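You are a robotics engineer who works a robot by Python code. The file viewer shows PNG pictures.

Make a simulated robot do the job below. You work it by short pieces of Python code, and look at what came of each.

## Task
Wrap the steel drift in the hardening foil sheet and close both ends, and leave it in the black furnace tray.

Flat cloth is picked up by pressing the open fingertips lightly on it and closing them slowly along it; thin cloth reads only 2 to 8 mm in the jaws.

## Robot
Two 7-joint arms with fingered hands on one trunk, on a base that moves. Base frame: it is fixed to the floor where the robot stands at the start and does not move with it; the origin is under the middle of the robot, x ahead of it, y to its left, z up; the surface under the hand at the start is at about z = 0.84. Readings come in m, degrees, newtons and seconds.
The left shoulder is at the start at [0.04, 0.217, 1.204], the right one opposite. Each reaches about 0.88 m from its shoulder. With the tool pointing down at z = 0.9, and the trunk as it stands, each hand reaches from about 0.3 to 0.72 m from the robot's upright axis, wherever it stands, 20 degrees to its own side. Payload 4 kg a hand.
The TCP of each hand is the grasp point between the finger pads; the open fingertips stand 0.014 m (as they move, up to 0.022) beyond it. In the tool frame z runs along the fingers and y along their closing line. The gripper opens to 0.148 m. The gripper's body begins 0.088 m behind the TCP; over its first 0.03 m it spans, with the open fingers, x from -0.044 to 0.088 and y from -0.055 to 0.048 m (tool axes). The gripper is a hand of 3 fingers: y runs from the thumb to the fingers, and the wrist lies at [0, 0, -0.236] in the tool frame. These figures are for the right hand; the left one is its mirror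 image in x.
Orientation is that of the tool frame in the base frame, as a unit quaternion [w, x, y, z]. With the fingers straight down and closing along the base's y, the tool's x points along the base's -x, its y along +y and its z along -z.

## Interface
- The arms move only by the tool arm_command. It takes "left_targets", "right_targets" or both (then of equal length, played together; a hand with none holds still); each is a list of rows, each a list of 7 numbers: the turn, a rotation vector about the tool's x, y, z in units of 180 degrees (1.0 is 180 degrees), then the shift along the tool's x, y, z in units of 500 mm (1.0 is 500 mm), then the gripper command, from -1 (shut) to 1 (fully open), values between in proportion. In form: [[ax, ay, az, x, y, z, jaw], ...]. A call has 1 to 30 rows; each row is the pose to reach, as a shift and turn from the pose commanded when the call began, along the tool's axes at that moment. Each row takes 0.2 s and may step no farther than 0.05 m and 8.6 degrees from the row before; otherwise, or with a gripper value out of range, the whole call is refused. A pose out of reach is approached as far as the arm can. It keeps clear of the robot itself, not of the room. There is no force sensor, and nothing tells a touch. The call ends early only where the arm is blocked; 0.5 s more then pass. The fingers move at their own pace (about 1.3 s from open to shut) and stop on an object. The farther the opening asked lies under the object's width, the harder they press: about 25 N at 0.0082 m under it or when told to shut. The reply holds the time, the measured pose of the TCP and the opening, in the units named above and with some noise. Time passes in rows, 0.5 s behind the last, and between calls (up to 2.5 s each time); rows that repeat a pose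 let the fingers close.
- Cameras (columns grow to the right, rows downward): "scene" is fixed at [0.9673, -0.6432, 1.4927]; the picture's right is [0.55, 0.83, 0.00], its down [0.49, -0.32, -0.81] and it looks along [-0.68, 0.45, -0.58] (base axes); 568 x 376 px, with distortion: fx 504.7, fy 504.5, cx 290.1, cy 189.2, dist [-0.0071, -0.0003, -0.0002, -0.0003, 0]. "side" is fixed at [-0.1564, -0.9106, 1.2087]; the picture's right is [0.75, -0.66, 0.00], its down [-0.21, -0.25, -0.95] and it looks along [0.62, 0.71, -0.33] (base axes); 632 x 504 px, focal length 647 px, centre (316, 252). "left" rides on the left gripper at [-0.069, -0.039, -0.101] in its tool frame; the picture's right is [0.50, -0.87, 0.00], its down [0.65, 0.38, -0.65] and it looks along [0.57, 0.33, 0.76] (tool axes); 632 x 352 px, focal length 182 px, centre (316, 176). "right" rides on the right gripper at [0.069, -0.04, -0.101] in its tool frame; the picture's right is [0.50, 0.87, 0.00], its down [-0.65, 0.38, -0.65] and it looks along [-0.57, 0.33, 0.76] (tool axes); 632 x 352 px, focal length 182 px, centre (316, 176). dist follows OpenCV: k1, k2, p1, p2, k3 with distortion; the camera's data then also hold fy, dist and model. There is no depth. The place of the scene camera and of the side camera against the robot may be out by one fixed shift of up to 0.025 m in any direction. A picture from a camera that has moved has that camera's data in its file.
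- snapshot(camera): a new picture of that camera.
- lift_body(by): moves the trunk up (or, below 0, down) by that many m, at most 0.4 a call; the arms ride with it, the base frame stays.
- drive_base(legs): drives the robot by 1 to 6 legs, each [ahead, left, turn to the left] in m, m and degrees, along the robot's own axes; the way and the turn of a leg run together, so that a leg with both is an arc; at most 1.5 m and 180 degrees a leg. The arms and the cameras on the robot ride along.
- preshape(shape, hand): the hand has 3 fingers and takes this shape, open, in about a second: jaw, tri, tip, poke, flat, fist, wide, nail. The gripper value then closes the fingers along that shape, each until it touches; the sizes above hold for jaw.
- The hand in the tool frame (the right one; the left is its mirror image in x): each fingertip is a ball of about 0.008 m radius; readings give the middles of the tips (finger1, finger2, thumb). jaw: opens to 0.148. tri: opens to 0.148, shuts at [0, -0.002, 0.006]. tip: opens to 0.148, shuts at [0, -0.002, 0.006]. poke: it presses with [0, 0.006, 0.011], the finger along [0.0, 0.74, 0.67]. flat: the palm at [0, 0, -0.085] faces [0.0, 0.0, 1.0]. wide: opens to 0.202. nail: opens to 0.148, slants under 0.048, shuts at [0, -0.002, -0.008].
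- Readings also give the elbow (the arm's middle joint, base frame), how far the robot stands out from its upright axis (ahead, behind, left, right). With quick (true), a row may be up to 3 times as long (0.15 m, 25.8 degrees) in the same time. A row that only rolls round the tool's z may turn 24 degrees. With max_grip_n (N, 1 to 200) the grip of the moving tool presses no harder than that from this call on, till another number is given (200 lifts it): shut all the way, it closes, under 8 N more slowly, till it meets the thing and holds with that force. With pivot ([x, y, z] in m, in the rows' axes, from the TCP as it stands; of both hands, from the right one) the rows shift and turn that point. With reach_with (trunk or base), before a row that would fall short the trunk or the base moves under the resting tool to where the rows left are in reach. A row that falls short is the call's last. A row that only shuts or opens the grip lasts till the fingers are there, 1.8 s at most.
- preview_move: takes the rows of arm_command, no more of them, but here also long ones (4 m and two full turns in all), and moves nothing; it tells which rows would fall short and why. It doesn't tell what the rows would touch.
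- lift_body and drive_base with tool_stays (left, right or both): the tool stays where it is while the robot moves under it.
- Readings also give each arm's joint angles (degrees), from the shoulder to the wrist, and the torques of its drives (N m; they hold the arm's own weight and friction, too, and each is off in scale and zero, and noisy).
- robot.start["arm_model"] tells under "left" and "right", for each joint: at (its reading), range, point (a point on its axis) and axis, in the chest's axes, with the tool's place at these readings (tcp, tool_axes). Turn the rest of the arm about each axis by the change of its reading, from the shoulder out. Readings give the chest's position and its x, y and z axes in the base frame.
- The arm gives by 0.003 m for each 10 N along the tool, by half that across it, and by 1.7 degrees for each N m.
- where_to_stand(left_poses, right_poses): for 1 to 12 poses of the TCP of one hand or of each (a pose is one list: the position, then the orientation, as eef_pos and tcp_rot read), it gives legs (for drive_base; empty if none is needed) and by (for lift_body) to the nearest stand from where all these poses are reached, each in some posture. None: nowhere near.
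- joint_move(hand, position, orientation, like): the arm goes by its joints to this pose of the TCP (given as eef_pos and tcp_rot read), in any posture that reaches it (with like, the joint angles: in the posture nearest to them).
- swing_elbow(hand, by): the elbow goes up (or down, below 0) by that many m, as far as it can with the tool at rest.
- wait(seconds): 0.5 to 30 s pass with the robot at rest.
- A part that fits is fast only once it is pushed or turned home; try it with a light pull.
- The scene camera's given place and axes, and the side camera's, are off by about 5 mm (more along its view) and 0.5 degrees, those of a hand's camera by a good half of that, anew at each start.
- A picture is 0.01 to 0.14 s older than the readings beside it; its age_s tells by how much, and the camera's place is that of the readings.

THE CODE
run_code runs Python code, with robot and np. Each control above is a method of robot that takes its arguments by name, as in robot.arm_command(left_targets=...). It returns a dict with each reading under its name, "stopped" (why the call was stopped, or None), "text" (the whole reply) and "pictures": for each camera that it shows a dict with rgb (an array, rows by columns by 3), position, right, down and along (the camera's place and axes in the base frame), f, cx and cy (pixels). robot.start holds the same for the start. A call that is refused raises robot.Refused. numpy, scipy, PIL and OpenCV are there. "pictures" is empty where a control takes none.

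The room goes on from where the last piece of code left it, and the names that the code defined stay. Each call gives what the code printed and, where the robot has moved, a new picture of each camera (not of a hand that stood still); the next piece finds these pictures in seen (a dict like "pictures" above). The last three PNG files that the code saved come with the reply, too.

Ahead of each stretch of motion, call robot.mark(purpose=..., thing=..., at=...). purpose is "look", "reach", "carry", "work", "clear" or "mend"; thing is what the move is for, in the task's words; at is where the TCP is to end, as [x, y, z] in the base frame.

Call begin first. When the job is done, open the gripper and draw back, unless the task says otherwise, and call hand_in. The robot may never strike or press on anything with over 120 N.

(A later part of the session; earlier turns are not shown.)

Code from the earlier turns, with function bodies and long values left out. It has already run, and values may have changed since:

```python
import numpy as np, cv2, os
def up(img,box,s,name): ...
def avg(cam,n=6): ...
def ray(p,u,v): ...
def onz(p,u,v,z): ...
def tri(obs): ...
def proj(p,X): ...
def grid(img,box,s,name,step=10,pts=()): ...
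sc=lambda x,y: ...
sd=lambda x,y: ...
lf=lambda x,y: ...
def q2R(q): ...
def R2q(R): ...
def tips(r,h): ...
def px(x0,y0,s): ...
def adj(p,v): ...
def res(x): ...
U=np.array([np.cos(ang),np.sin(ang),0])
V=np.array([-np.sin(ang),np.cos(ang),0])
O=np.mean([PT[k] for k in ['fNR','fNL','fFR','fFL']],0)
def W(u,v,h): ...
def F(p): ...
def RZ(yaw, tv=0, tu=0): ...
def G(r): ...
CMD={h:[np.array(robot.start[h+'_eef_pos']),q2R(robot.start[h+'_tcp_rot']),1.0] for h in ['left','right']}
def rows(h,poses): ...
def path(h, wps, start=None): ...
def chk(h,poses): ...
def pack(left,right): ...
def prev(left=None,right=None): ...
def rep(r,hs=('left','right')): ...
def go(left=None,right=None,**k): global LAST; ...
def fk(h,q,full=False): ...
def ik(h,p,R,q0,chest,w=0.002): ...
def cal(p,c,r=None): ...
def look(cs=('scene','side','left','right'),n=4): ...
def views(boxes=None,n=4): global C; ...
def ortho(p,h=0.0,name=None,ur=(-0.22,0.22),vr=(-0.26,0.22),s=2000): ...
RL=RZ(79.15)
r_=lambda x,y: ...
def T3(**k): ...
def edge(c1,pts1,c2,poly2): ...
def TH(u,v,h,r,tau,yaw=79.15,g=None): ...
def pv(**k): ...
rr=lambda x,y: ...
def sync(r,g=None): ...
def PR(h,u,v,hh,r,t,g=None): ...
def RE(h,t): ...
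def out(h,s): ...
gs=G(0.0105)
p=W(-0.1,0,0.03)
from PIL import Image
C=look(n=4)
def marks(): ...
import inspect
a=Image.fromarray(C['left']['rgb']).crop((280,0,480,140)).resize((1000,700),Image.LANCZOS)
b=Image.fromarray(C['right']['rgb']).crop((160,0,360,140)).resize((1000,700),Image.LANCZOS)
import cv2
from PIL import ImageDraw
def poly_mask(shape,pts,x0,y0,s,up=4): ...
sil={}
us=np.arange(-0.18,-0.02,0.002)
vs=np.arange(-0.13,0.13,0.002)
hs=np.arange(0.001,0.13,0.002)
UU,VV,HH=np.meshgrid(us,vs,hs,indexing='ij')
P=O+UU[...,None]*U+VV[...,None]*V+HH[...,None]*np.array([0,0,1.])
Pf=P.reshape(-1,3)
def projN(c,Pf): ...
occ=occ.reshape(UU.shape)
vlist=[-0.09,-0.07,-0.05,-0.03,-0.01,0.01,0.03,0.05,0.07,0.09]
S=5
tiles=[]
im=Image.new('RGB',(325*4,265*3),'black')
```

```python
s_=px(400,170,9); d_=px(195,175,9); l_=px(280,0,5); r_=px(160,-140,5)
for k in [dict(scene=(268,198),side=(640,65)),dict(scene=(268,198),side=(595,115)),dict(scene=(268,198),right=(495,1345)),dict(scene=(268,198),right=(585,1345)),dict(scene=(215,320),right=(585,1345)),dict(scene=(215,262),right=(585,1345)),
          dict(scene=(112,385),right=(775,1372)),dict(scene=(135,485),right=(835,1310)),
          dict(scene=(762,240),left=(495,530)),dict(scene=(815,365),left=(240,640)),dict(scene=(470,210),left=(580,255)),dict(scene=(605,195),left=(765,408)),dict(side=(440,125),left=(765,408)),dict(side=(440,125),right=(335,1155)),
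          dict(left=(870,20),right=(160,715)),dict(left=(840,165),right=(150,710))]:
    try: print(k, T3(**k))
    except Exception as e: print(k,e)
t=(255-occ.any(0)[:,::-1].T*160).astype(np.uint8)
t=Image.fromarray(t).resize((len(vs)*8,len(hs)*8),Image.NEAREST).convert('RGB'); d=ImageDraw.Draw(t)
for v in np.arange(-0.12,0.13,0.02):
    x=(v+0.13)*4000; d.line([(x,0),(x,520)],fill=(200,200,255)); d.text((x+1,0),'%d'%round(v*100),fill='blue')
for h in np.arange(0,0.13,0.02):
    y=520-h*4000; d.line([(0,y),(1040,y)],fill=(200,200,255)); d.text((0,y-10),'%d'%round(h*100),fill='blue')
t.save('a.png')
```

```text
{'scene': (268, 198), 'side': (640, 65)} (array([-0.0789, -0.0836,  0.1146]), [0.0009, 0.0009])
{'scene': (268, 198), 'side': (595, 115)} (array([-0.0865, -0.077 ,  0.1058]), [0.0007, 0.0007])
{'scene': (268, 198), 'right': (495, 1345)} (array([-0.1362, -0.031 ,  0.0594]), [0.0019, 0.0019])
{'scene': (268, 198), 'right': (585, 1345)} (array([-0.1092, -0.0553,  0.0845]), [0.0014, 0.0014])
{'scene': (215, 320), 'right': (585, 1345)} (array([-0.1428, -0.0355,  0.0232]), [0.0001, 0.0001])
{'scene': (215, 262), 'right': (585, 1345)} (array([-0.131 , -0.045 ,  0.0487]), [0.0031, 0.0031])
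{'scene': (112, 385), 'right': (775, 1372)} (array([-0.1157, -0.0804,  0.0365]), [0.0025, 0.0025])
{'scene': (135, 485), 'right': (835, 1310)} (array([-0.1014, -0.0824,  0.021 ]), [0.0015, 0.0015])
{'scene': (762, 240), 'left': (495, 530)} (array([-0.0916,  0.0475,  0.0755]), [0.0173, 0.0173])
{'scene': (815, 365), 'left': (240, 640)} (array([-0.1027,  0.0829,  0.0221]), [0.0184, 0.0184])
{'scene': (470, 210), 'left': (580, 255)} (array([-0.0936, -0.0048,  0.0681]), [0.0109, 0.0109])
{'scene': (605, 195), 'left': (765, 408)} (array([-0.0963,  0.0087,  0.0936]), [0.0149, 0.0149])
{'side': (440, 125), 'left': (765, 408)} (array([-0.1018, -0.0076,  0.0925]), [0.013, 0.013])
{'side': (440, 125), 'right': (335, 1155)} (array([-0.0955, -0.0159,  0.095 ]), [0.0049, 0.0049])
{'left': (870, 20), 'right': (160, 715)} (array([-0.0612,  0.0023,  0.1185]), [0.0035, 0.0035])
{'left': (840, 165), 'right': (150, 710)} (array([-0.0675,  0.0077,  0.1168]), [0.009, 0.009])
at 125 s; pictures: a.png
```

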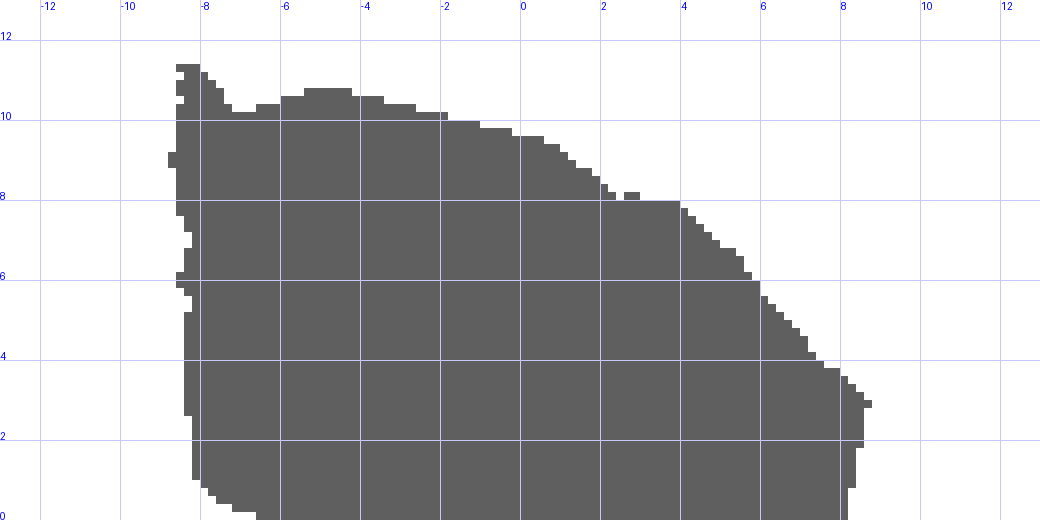

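```python
RLf=RE('left',24); RRt=RE('right',20)
L=path('left',[(W(-0.068,0.062,0.10),RLf,gs,6),(W(-0.078,0.045,0.075),RLf,gs,4),(W(-0.094,0.036,0.048),RLf,gs,5),(W(-0.094,0.036,0.048),RLf,gs,1),(W(-0.094,0.056,0.095),RLf,gs,6),(W(-0.10,0.13,0.125),RLf,gs,8)])
R=path('right',[(W(-0.082,-0.108,0.100),RRt,gs,4),(W(-0.080,-0.072,0.098),RRt,gs,12),(W(-0.086,-0.035,0.088),RRt,gs,7),(W(-0.093,-0.020,0.068),RRt,gs,4),(W(-0.098,-0.016,0.050),RRt,gs,3)])
if pv(left=L,right=R):
    robot.mark(purpose='work',thing='hardening foil sheet',at=W(-0.098,-0.016,0.05).tolist())
    r=go(L,R)
    views({'scene':(390,150,520,250),'side':(180,160,310,260)},n=2)
```

```text
{'left': (np.float64(0.0145), np.float64(0.0), 30), 'right': (np.float64(0.0077), np.float64(0.0), 30)} every row is in reach
left fingertips at the last pose, as now bent (base frame): [[0.528, 0.171, 0.969], [0.509, 0.176, 0.969], [0.515, 0.159, 0.976]]
right fingertips at the last pose, as now bent (base frame): [[0.5, 0.023, 0.894], [0.483, 0.027, 0.894], [0.494, 0.039, 0.899]]
t 131.9 stopped None
left uvh [-0.099   0.1305  0.1231] err [ 0.0011  0.0003 -0.0019] rot err [-0.1  0.  -0.2] open 0.004
   tips [[-0.0089, 0.0053, 0.0056], [0.0085, 0.0054, 0.0057], [-0.0003, -0.01, 0.0054]] 
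   tips uvh [[-0.0901, 0.133, 0.1158], [-0.1075, 0.1331, 0.1157], [-0.0987, 0.1192, 0.1223]]
   q [91.3, 44.4, -93.6, 92.3, -94.8, 86.8, -82.1] tau [12.83, 0.89, 8.89, 0.17, 0.18, 0.02, -0.2] elbow [0.3215, 0.4489, 1.206]
right uvh [-0.099  -0.0153  0.0495] err [-0.0008  0.0009 -0.0005] rot err [-0.3  0.3  0.2] open 0.0062
   tips [[0.0089, 0.0056, 0.0061], [-0.009, 0.005, 0.0065], [0.0007, -0.0101, 0.0055]] 
   tips uvh [[-0.0901, -0.0185, 0.0418], [-0.108, -0.0178, 0.0417], [-0.0983, -0.0039, 0.0477]]
   q [102.1, 14.5, -122.2, 98.9, -93.8, 46.5, -12.6] tau [15.92, -1.23, 5.78, 0.03, -0.04, -0.31, 0.08] elbow [0.3955, -0.2829, 1.2637]
at 132 s; pictures: scene, right, left, side, a.png, b.png, c.png
```

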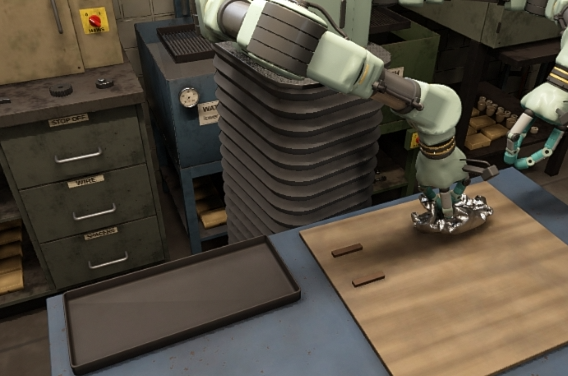

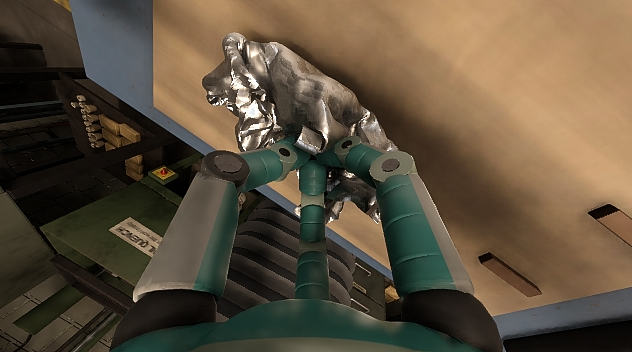

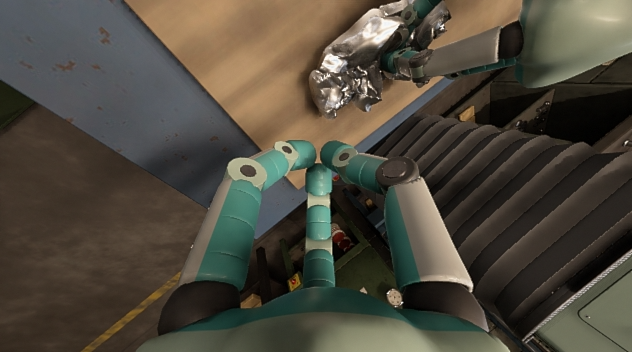

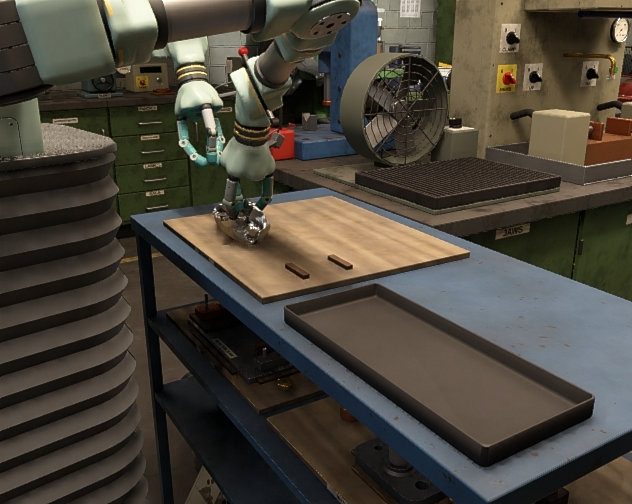

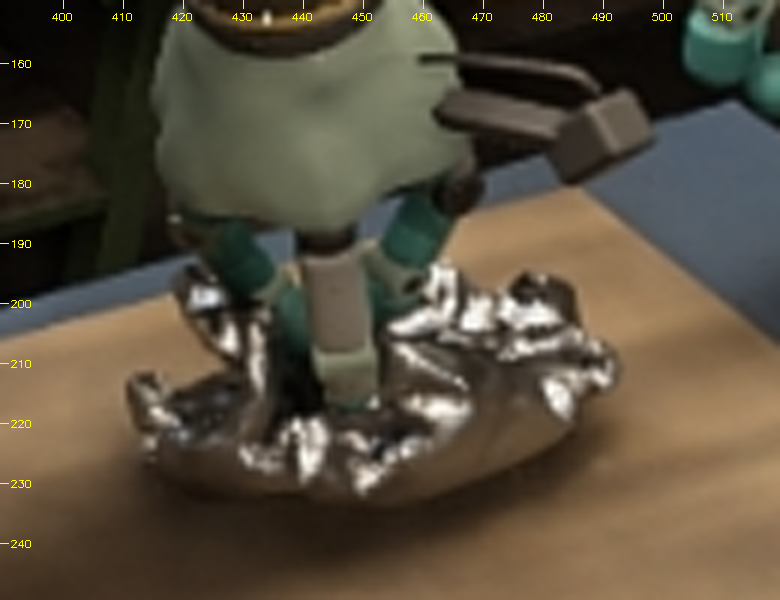

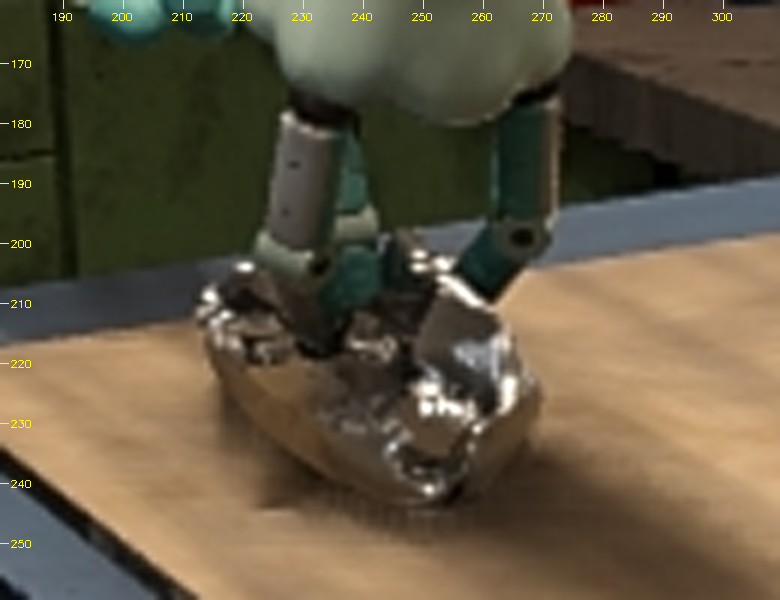

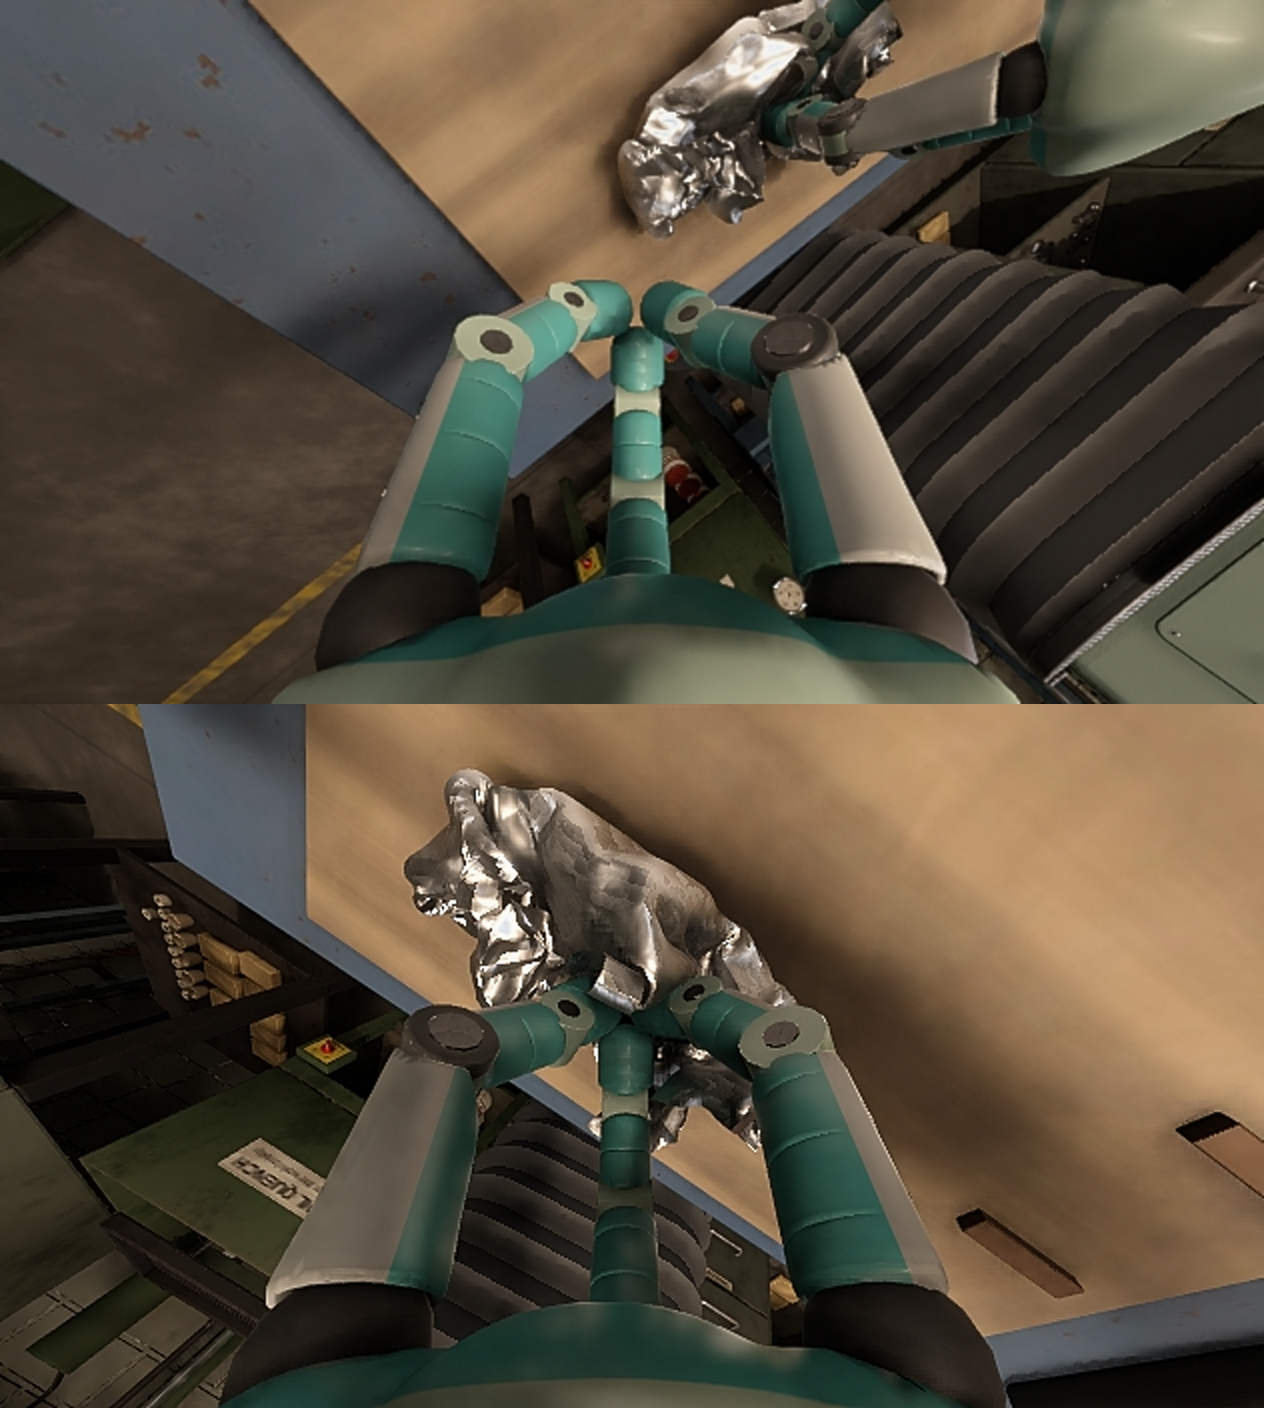

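```python
for rr in (0.01,0.02,0.03,0.04,0.05,0.06,0.07,0.08):
    t=TH(-0.1,0,0.02,rr,0); print(rr, np.round(F(t[0]),4))
from scipy.spatial.transform import Rotation as Rot, Slerp
def Rmix(Ra,Rb,s):
    A=Ra if isinstance(Ra,Rot) else Rot.from_matrix(Ra); B=Rb if isinstance(Rb,Rot) else Rot.from_matrix(Rb)
    o=A*Rot.from_rotvec((A.inv()*B).as_rotvec()*s)
    return o if isinstance(Ra,Rot) else o.as_matrix()
R=path('right',[(W(-0.098,-0.030,0.092),RRt,gs,6),(W(-0.103,-0.022,0.118),Rmix(RRt,RL,0.33),G(0.02),4),(W(-0.110,-0.005,0.125),RL,G(0.07),8)])
L=path('left',[(W(-0.10,0.23,0.17),RE('left',15),G(0.05),12),(W(-0.10,0.23,0.17),RE('left',15),G(0.05),6)])
if pv(left=L,right=R):
    robot.mark(purpose='reach',thing='wrapped steel drift',at=W(-0.110,-0.005,0.125).tolist())
    r=go(L,R)
    views({'scene':(390,160,520,250),'side':(180,170,310,260)},n=3)
```

```text
0.01 [-0.11  -0.     0.026]
0.02 [-0.12  -0.     0.026]
0.03 [-0.13  -0.     0.026]
0.04 [-0.14  -0.     0.026]
0.05 [-0.15  -0.     0.026]
0.06 [-0.16  -0.     0.026]
0.07 [-0.17  -0.     0.026]
0.08 [-0.18  -0.     0.026]
{'left': (np.float64(0.015), np.float64(0.8), 18), 'right': (np.float64(0.0085), np.float64(7.7), 18)} every row is in reach
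left fingertips at the last pose, as now bent (base frame): [[0.546, 0.272, 1.015], [0.528, 0.274, 1.015], [0.534, 0.258, 1.019]]
right fingertips at the last pose, as now bent (base frame): [[0.476, 0.033, 0.971], [0.479, 0.051, 0.971], [0.493, 0.039, 0.971]]
t 136.8 stopped None
left uvh [-0.1006  0.2306  0.1692] err [-0.0004  0.0007 -0.0008] rot err [-0.  -0.1 -0.3] open 0.0838
   tips [[-0.0428, 0.025, 0.0063], [0.0435, 0.0246, 0.0062], [0.0001, -0.0499, 0.0061]] 
   tips uvh [[-0.0577, 0.2529, 0.1567], [-0.144, 0.253, 0.1568], [-0.1009, 0.1808, 0.1762]]
   q [101.6, 48.1, -99.9, 85.4, -99.5, 99.9, -96.1] tau [12.2, -2.05, 8.77, -0.18, 0.24, 0.01, -0.18] elbow [0.3011, 0.4675, 1.2528]
right uvh [-0.1101 -0.0041  0.1251] err [0.0001 0.0009 0.0001] rot err [-0.3 -0.1 -0. ] open 0.1229
   tips [[0.0604, 0.0358, 0.0059], [-0.06, 0.0353, 0.0059], [0.0003, -0.07, 0.005]] 
   tips uvh [[-0.1459, -0.0645, 0.1194], [-0.1453, 0.0559, 0.1188], [-0.04, -0.0044, 0.1203]]
   q [114.3, -0.2, -123.4, 88.3, -80.9, 71.4, 64.5] tau [16.47, 1.49, 5.25, -1.57, -0.04, -0.05, 0.14] elbow [0.3767, -0.1921, 1.337]
at 137 s; pictures: scene, right, left, side, a.png, b.png, c.png
```

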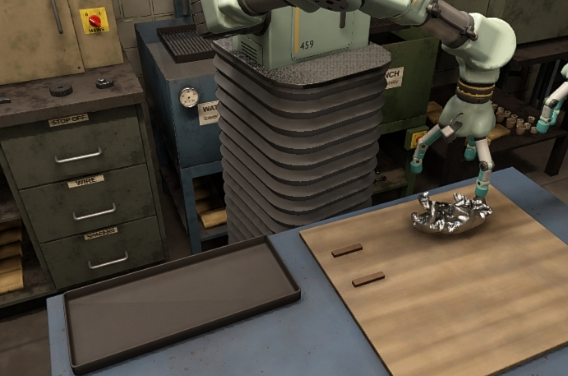

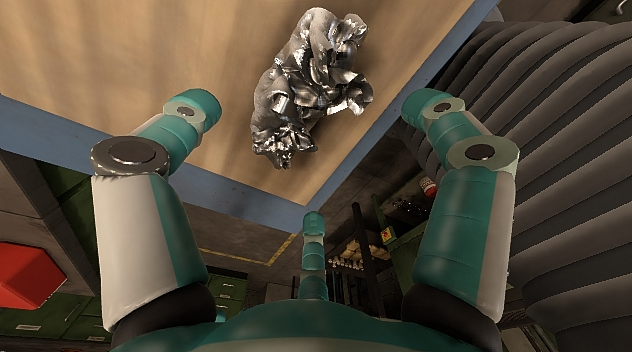

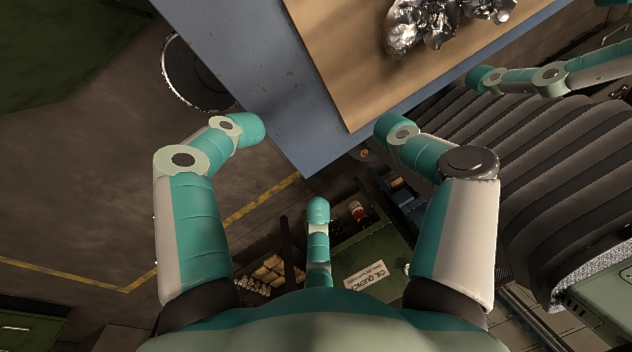

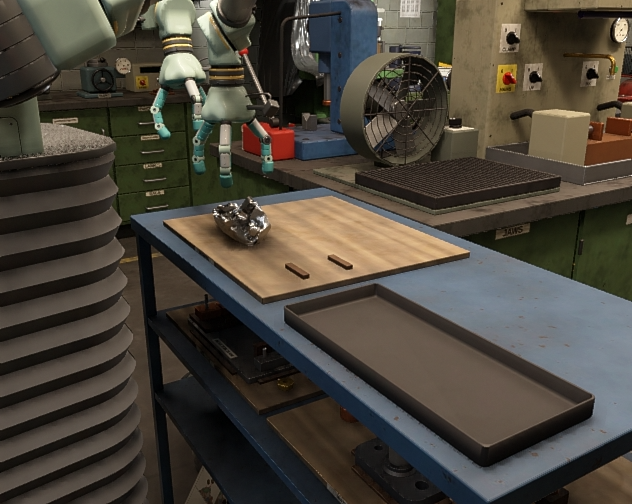

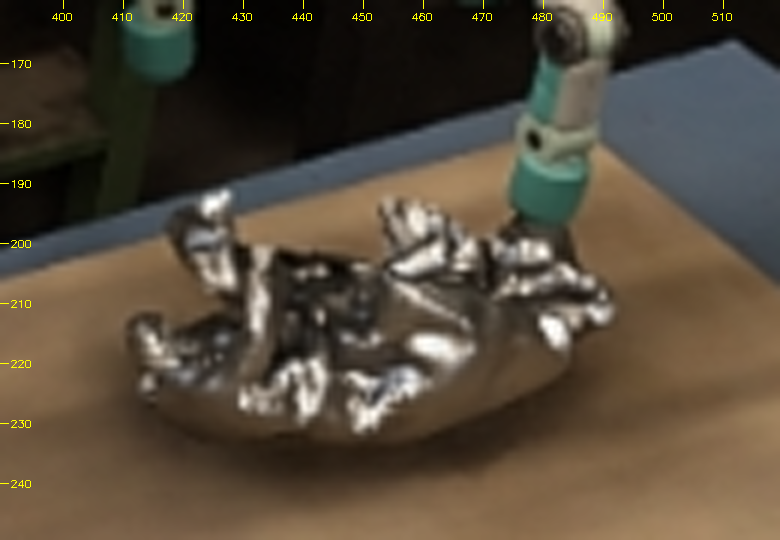

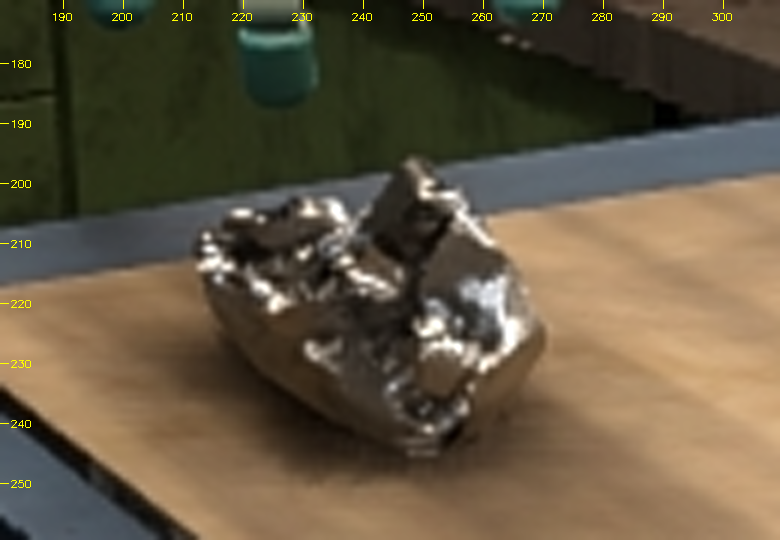

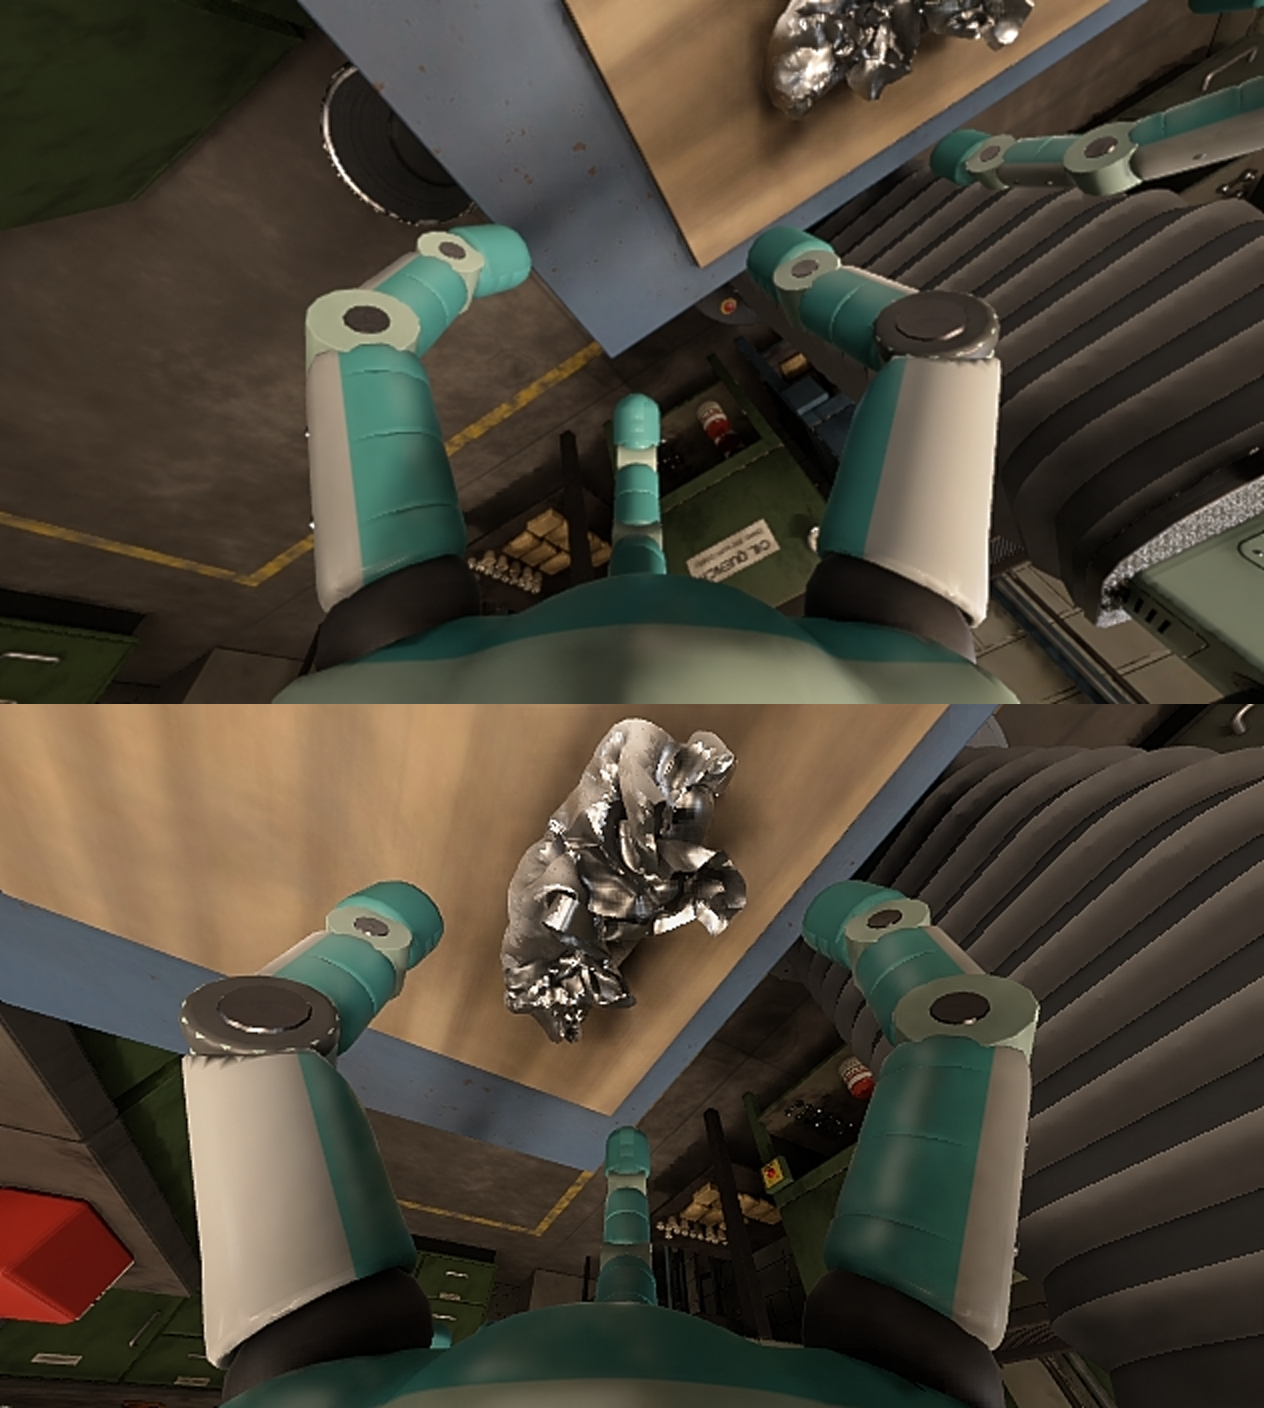

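```python
C=look(n=4)
Image.fromarray(C['right']['rgb']).crop((230,0,400,185)).resize((1190,1295),Image.LANCZOS).save('a.png')
ortho(C['right'],0.035,name='b.png',ur=(-0.18,-0.02),vr=(-0.12,0.12),s=4500)
Image.fromarray(C['left']['rgb']).crop((370,0,530,80)).resize((1280,640),Image.LANCZOS).save('c.png')
```

```text
at 137 s; pictures: a.png, b.png, c.png
```

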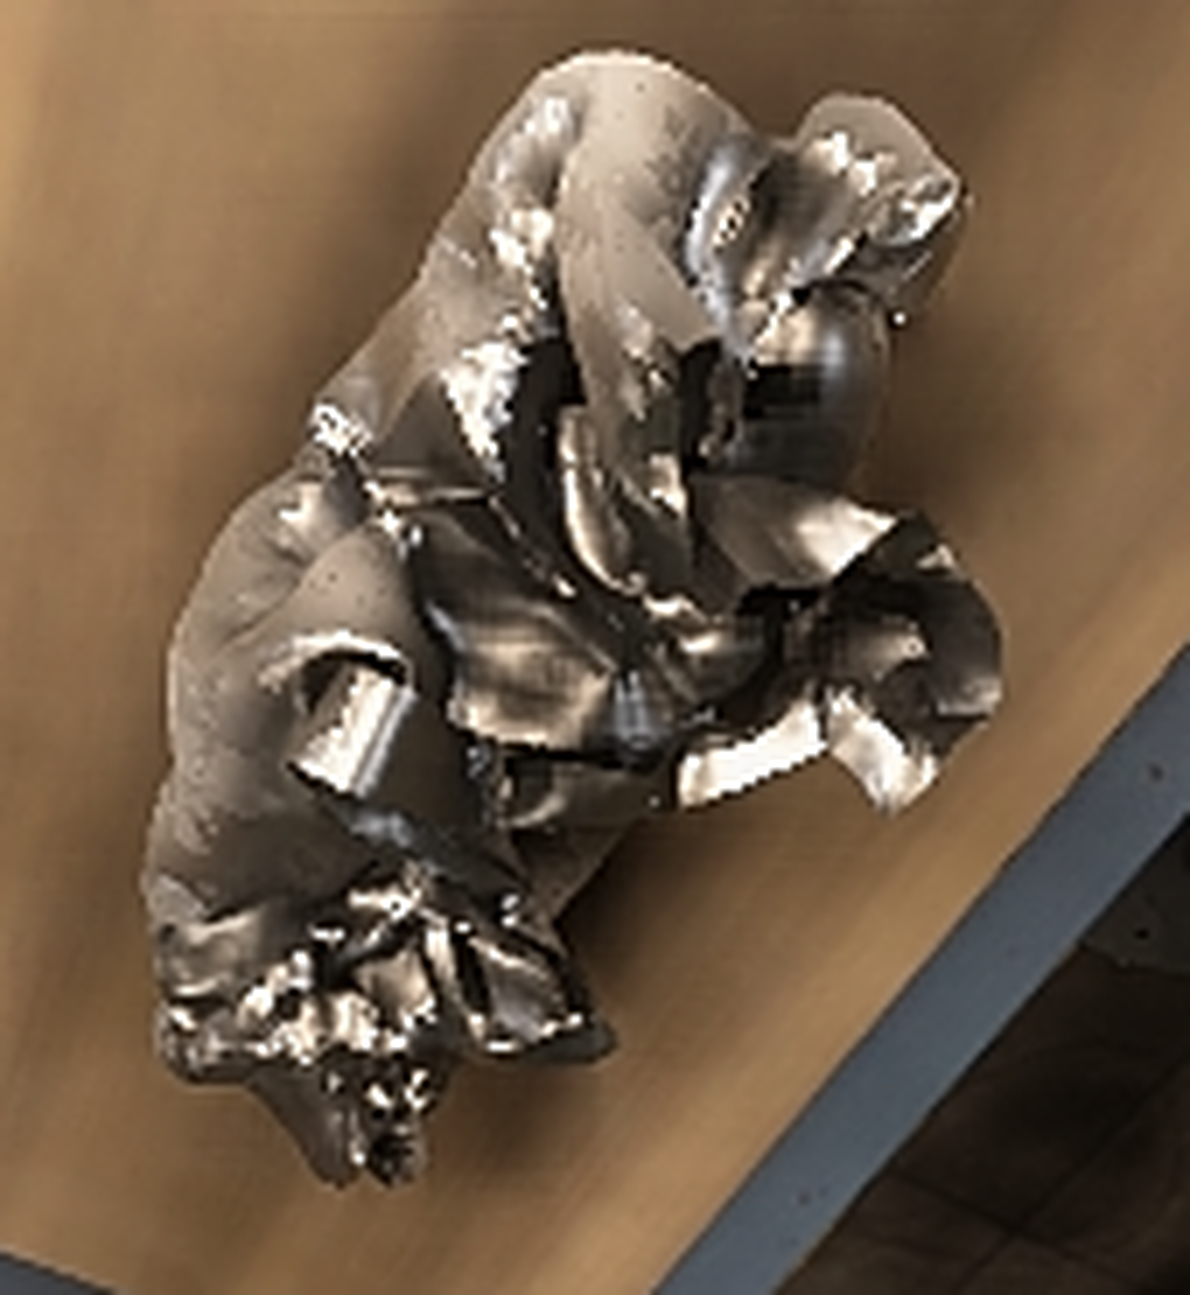

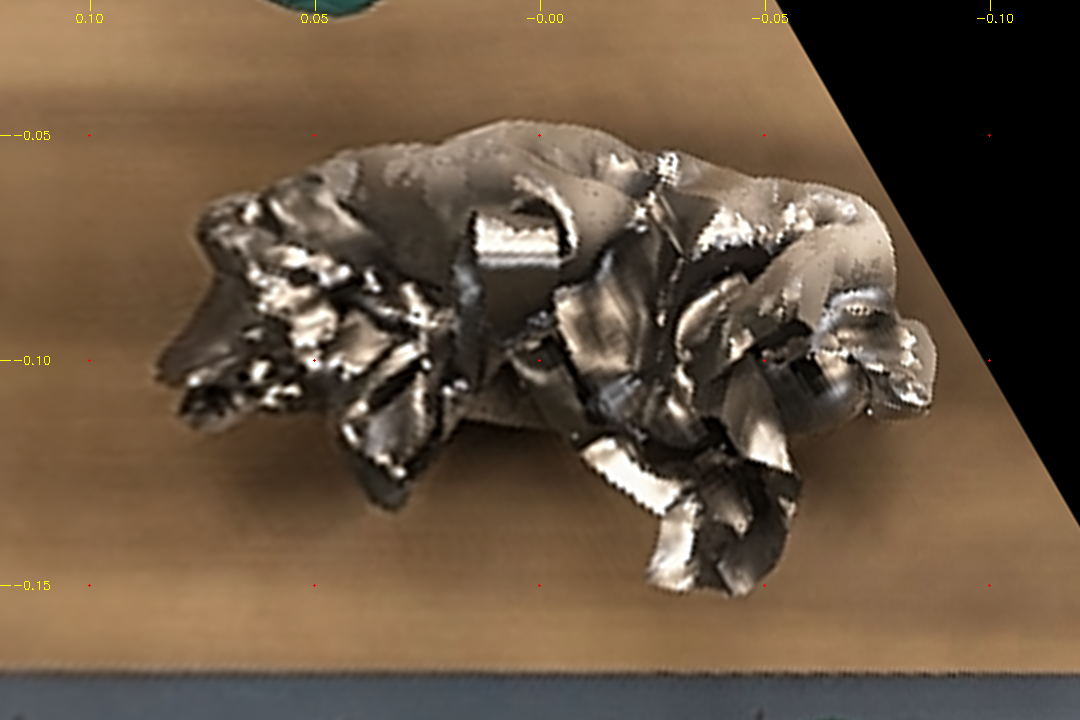

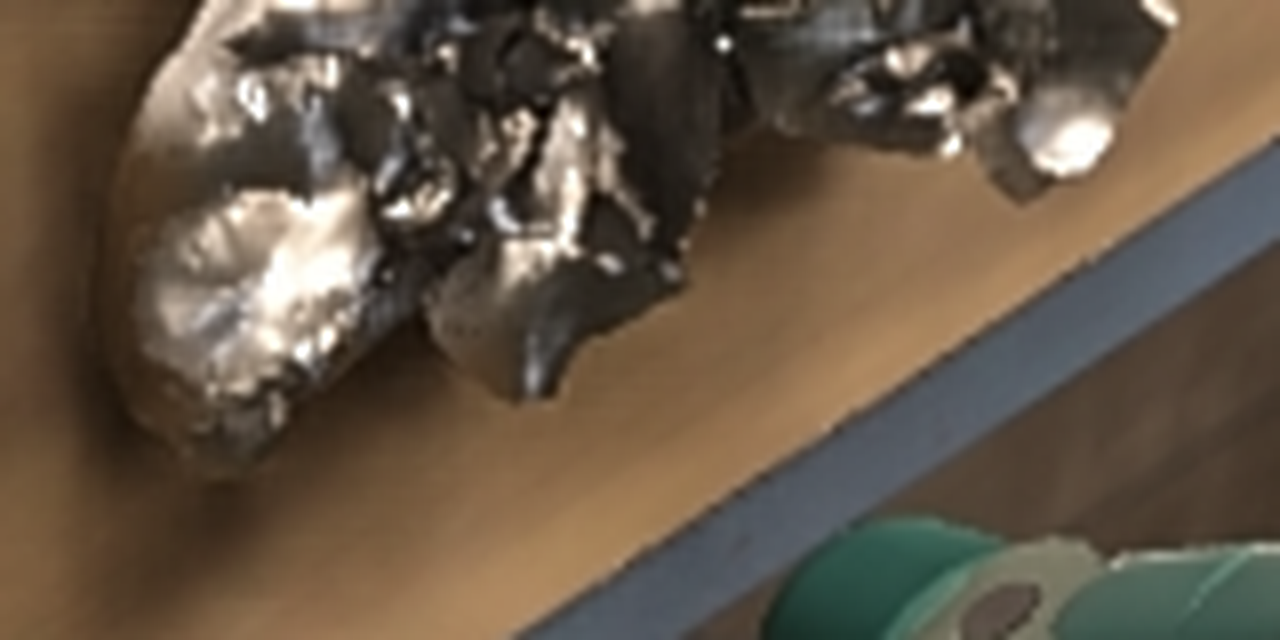

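```python
R=path('right',[(W(-0.101,0.018,0.078),RL,G(0.07),4),(W(-0.101,0.017,0.0195),RL,G(0.07),8),(W(-0.113,-0.002,0.0195),RL,G(0.042),7),(W(-0.108,-0.005,0.0195),RL,G(0.030),4),(W(-0.108,-0.005,0.0195),RL,G(0.030),1)])
if pv(right=R):
    robot.mark(purpose='reach',thing='wrapped steel drift',at=W(-0.108,-0.005,0.0195).tolist())
    r=go(None,R)
    views({'scene':(390,160,520,250),'side':(180,170,310,260)},n=2)
```

```text
{'right': (np.float64(0.0156), np.float64(0.0), 24)} every row is in reach
right fingertips at the last pose, as now bent (base frame): [[0.439, -0.012, 0.865], [0.461, 0.106, 0.865], [0.553, 0.028, 0.865]]
t 142.7 stopped None
right uvh [-0.1088 -0.0038  0.0205] err [-0.0005  0.0013  0.001 ] rot err [-0.3 -0.1 -0. ] open 0.0399
   tips [[0.0209, 0.0141, 0.0051], [-0.0188, 0.0153, 0.0045], [0.0001, -0.0301, 0.006]] 
   tips uvh [[-0.1229, -0.0247, 0.0155], [-0.1241, 0.015, 0.0158], [-0.0787, -0.004, 0.0146]]
   q [103.2, -2.6, -128.6, 85.5, -87.3, 62.7, 70.9] tau [17.41, 0.01, 5.22, -1.89, -0.2, -0.22, 0.07] elbow [0.3983, -0.1735, 1.2656]
at 143 s; pictures: scene, right, side, a.png, b.png, c.png
```

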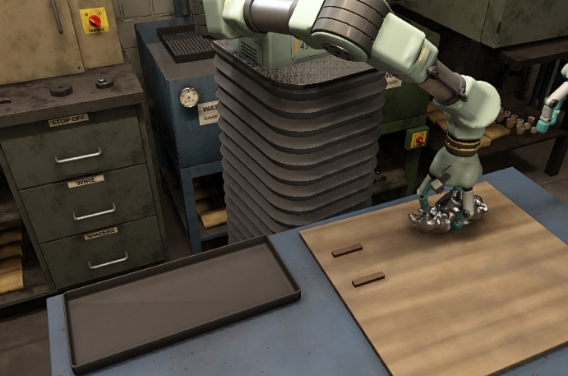

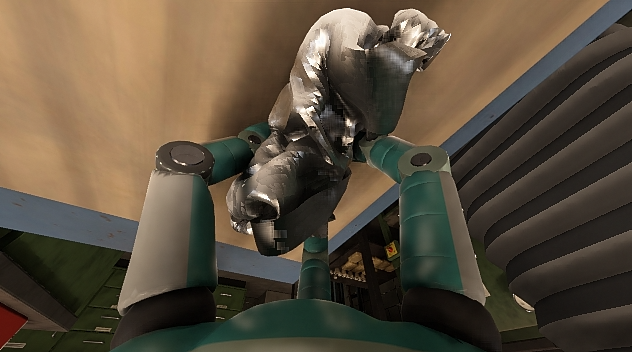

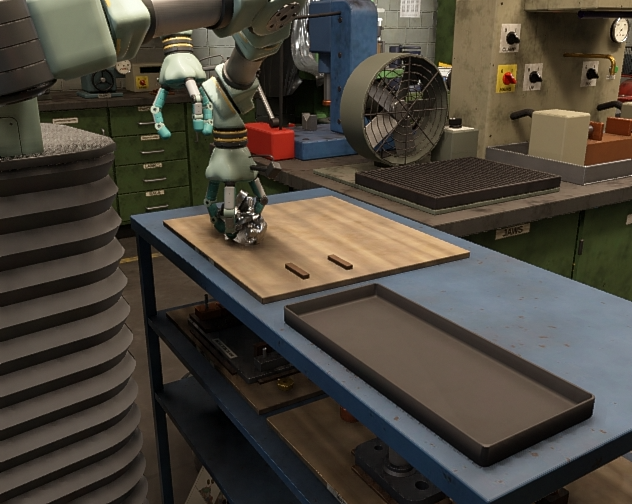

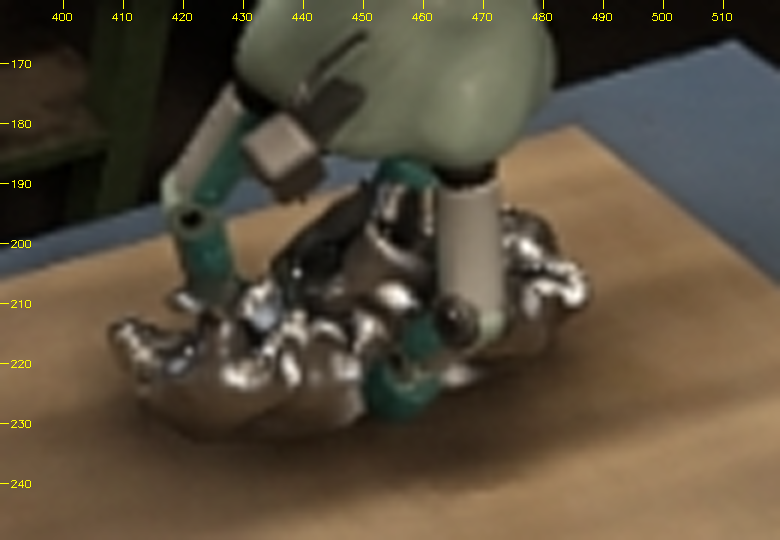

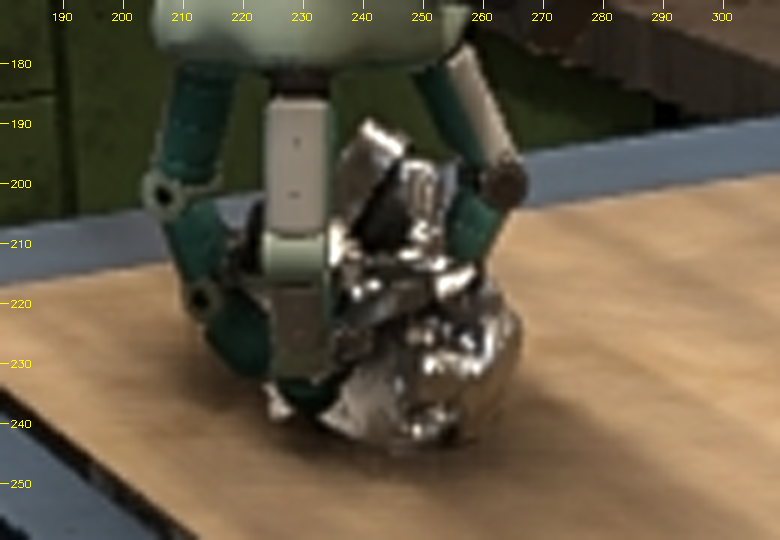

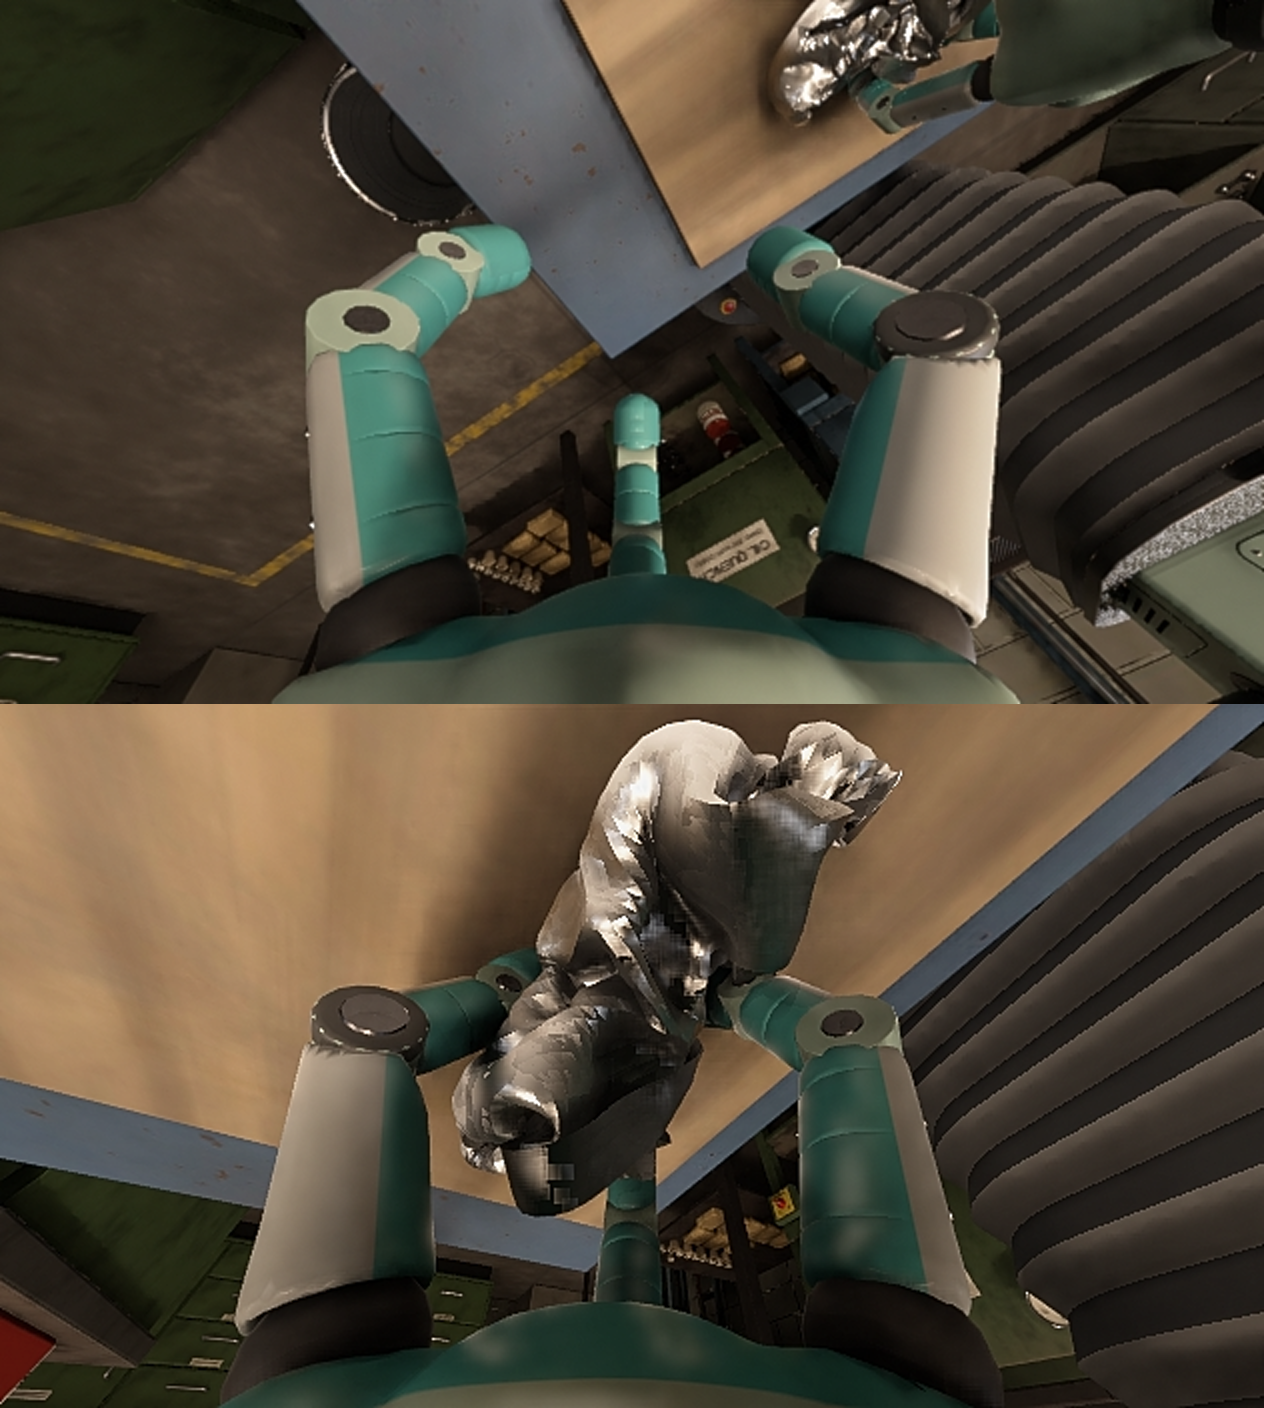

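```python
gh=G(0.026)
R=path('right',[(W(-0.108,-0.005,0.0195),RL,gh,2),(W(-0.108,-0.005,0.045),RL,gh,5)])
if pv(right=R):
    robot.mark(purpose='carry',thing='wrapped steel drift',at=W(-0.108,-0.005,0.045).tolist())
    r=go(None,R)
    views({'scene':(390,160,520,250),'side':(180,170,310,260)},n=2)
```

```text
{'right': (np.float64(0.0082), np.float64(0.0), 7)} every row is in reach
right fingertips at the last pose, as now bent (base frame): [[0.466, 0.024, 0.892], [0.473, 0.062, 0.892], [0.514, 0.035, 0.891]]
t 145.0 stopped None
right uvh [-0.1082 -0.0043  0.0465] err [-0.      0.0007  0.0015] rot err [-0.2 -0.1 -0. ] open 0.0323
   tips [[0.0201, 0.0109, 0.0058], [-0.0192, 0.0111, 0.005], [0.0001, -0.0262, 0.0063]] 
   tips uvh [[-0.1191, -0.0244, 0.0408], [-0.1193, 0.0149, 0.0414], [-0.082, -0.0045, 0.0402]]
   q [106.0, -1.8, -127.3, 86.7, -86.0, 64.6, 69.6] tau [17.45, 0.36, 5.81, -1.67, 0.04, 0.05, 0.02] elbow [0.3967, -0.1808, 1.288]
at 145 s; pictures: scene, right, side, a.png, b.png, c.png
```

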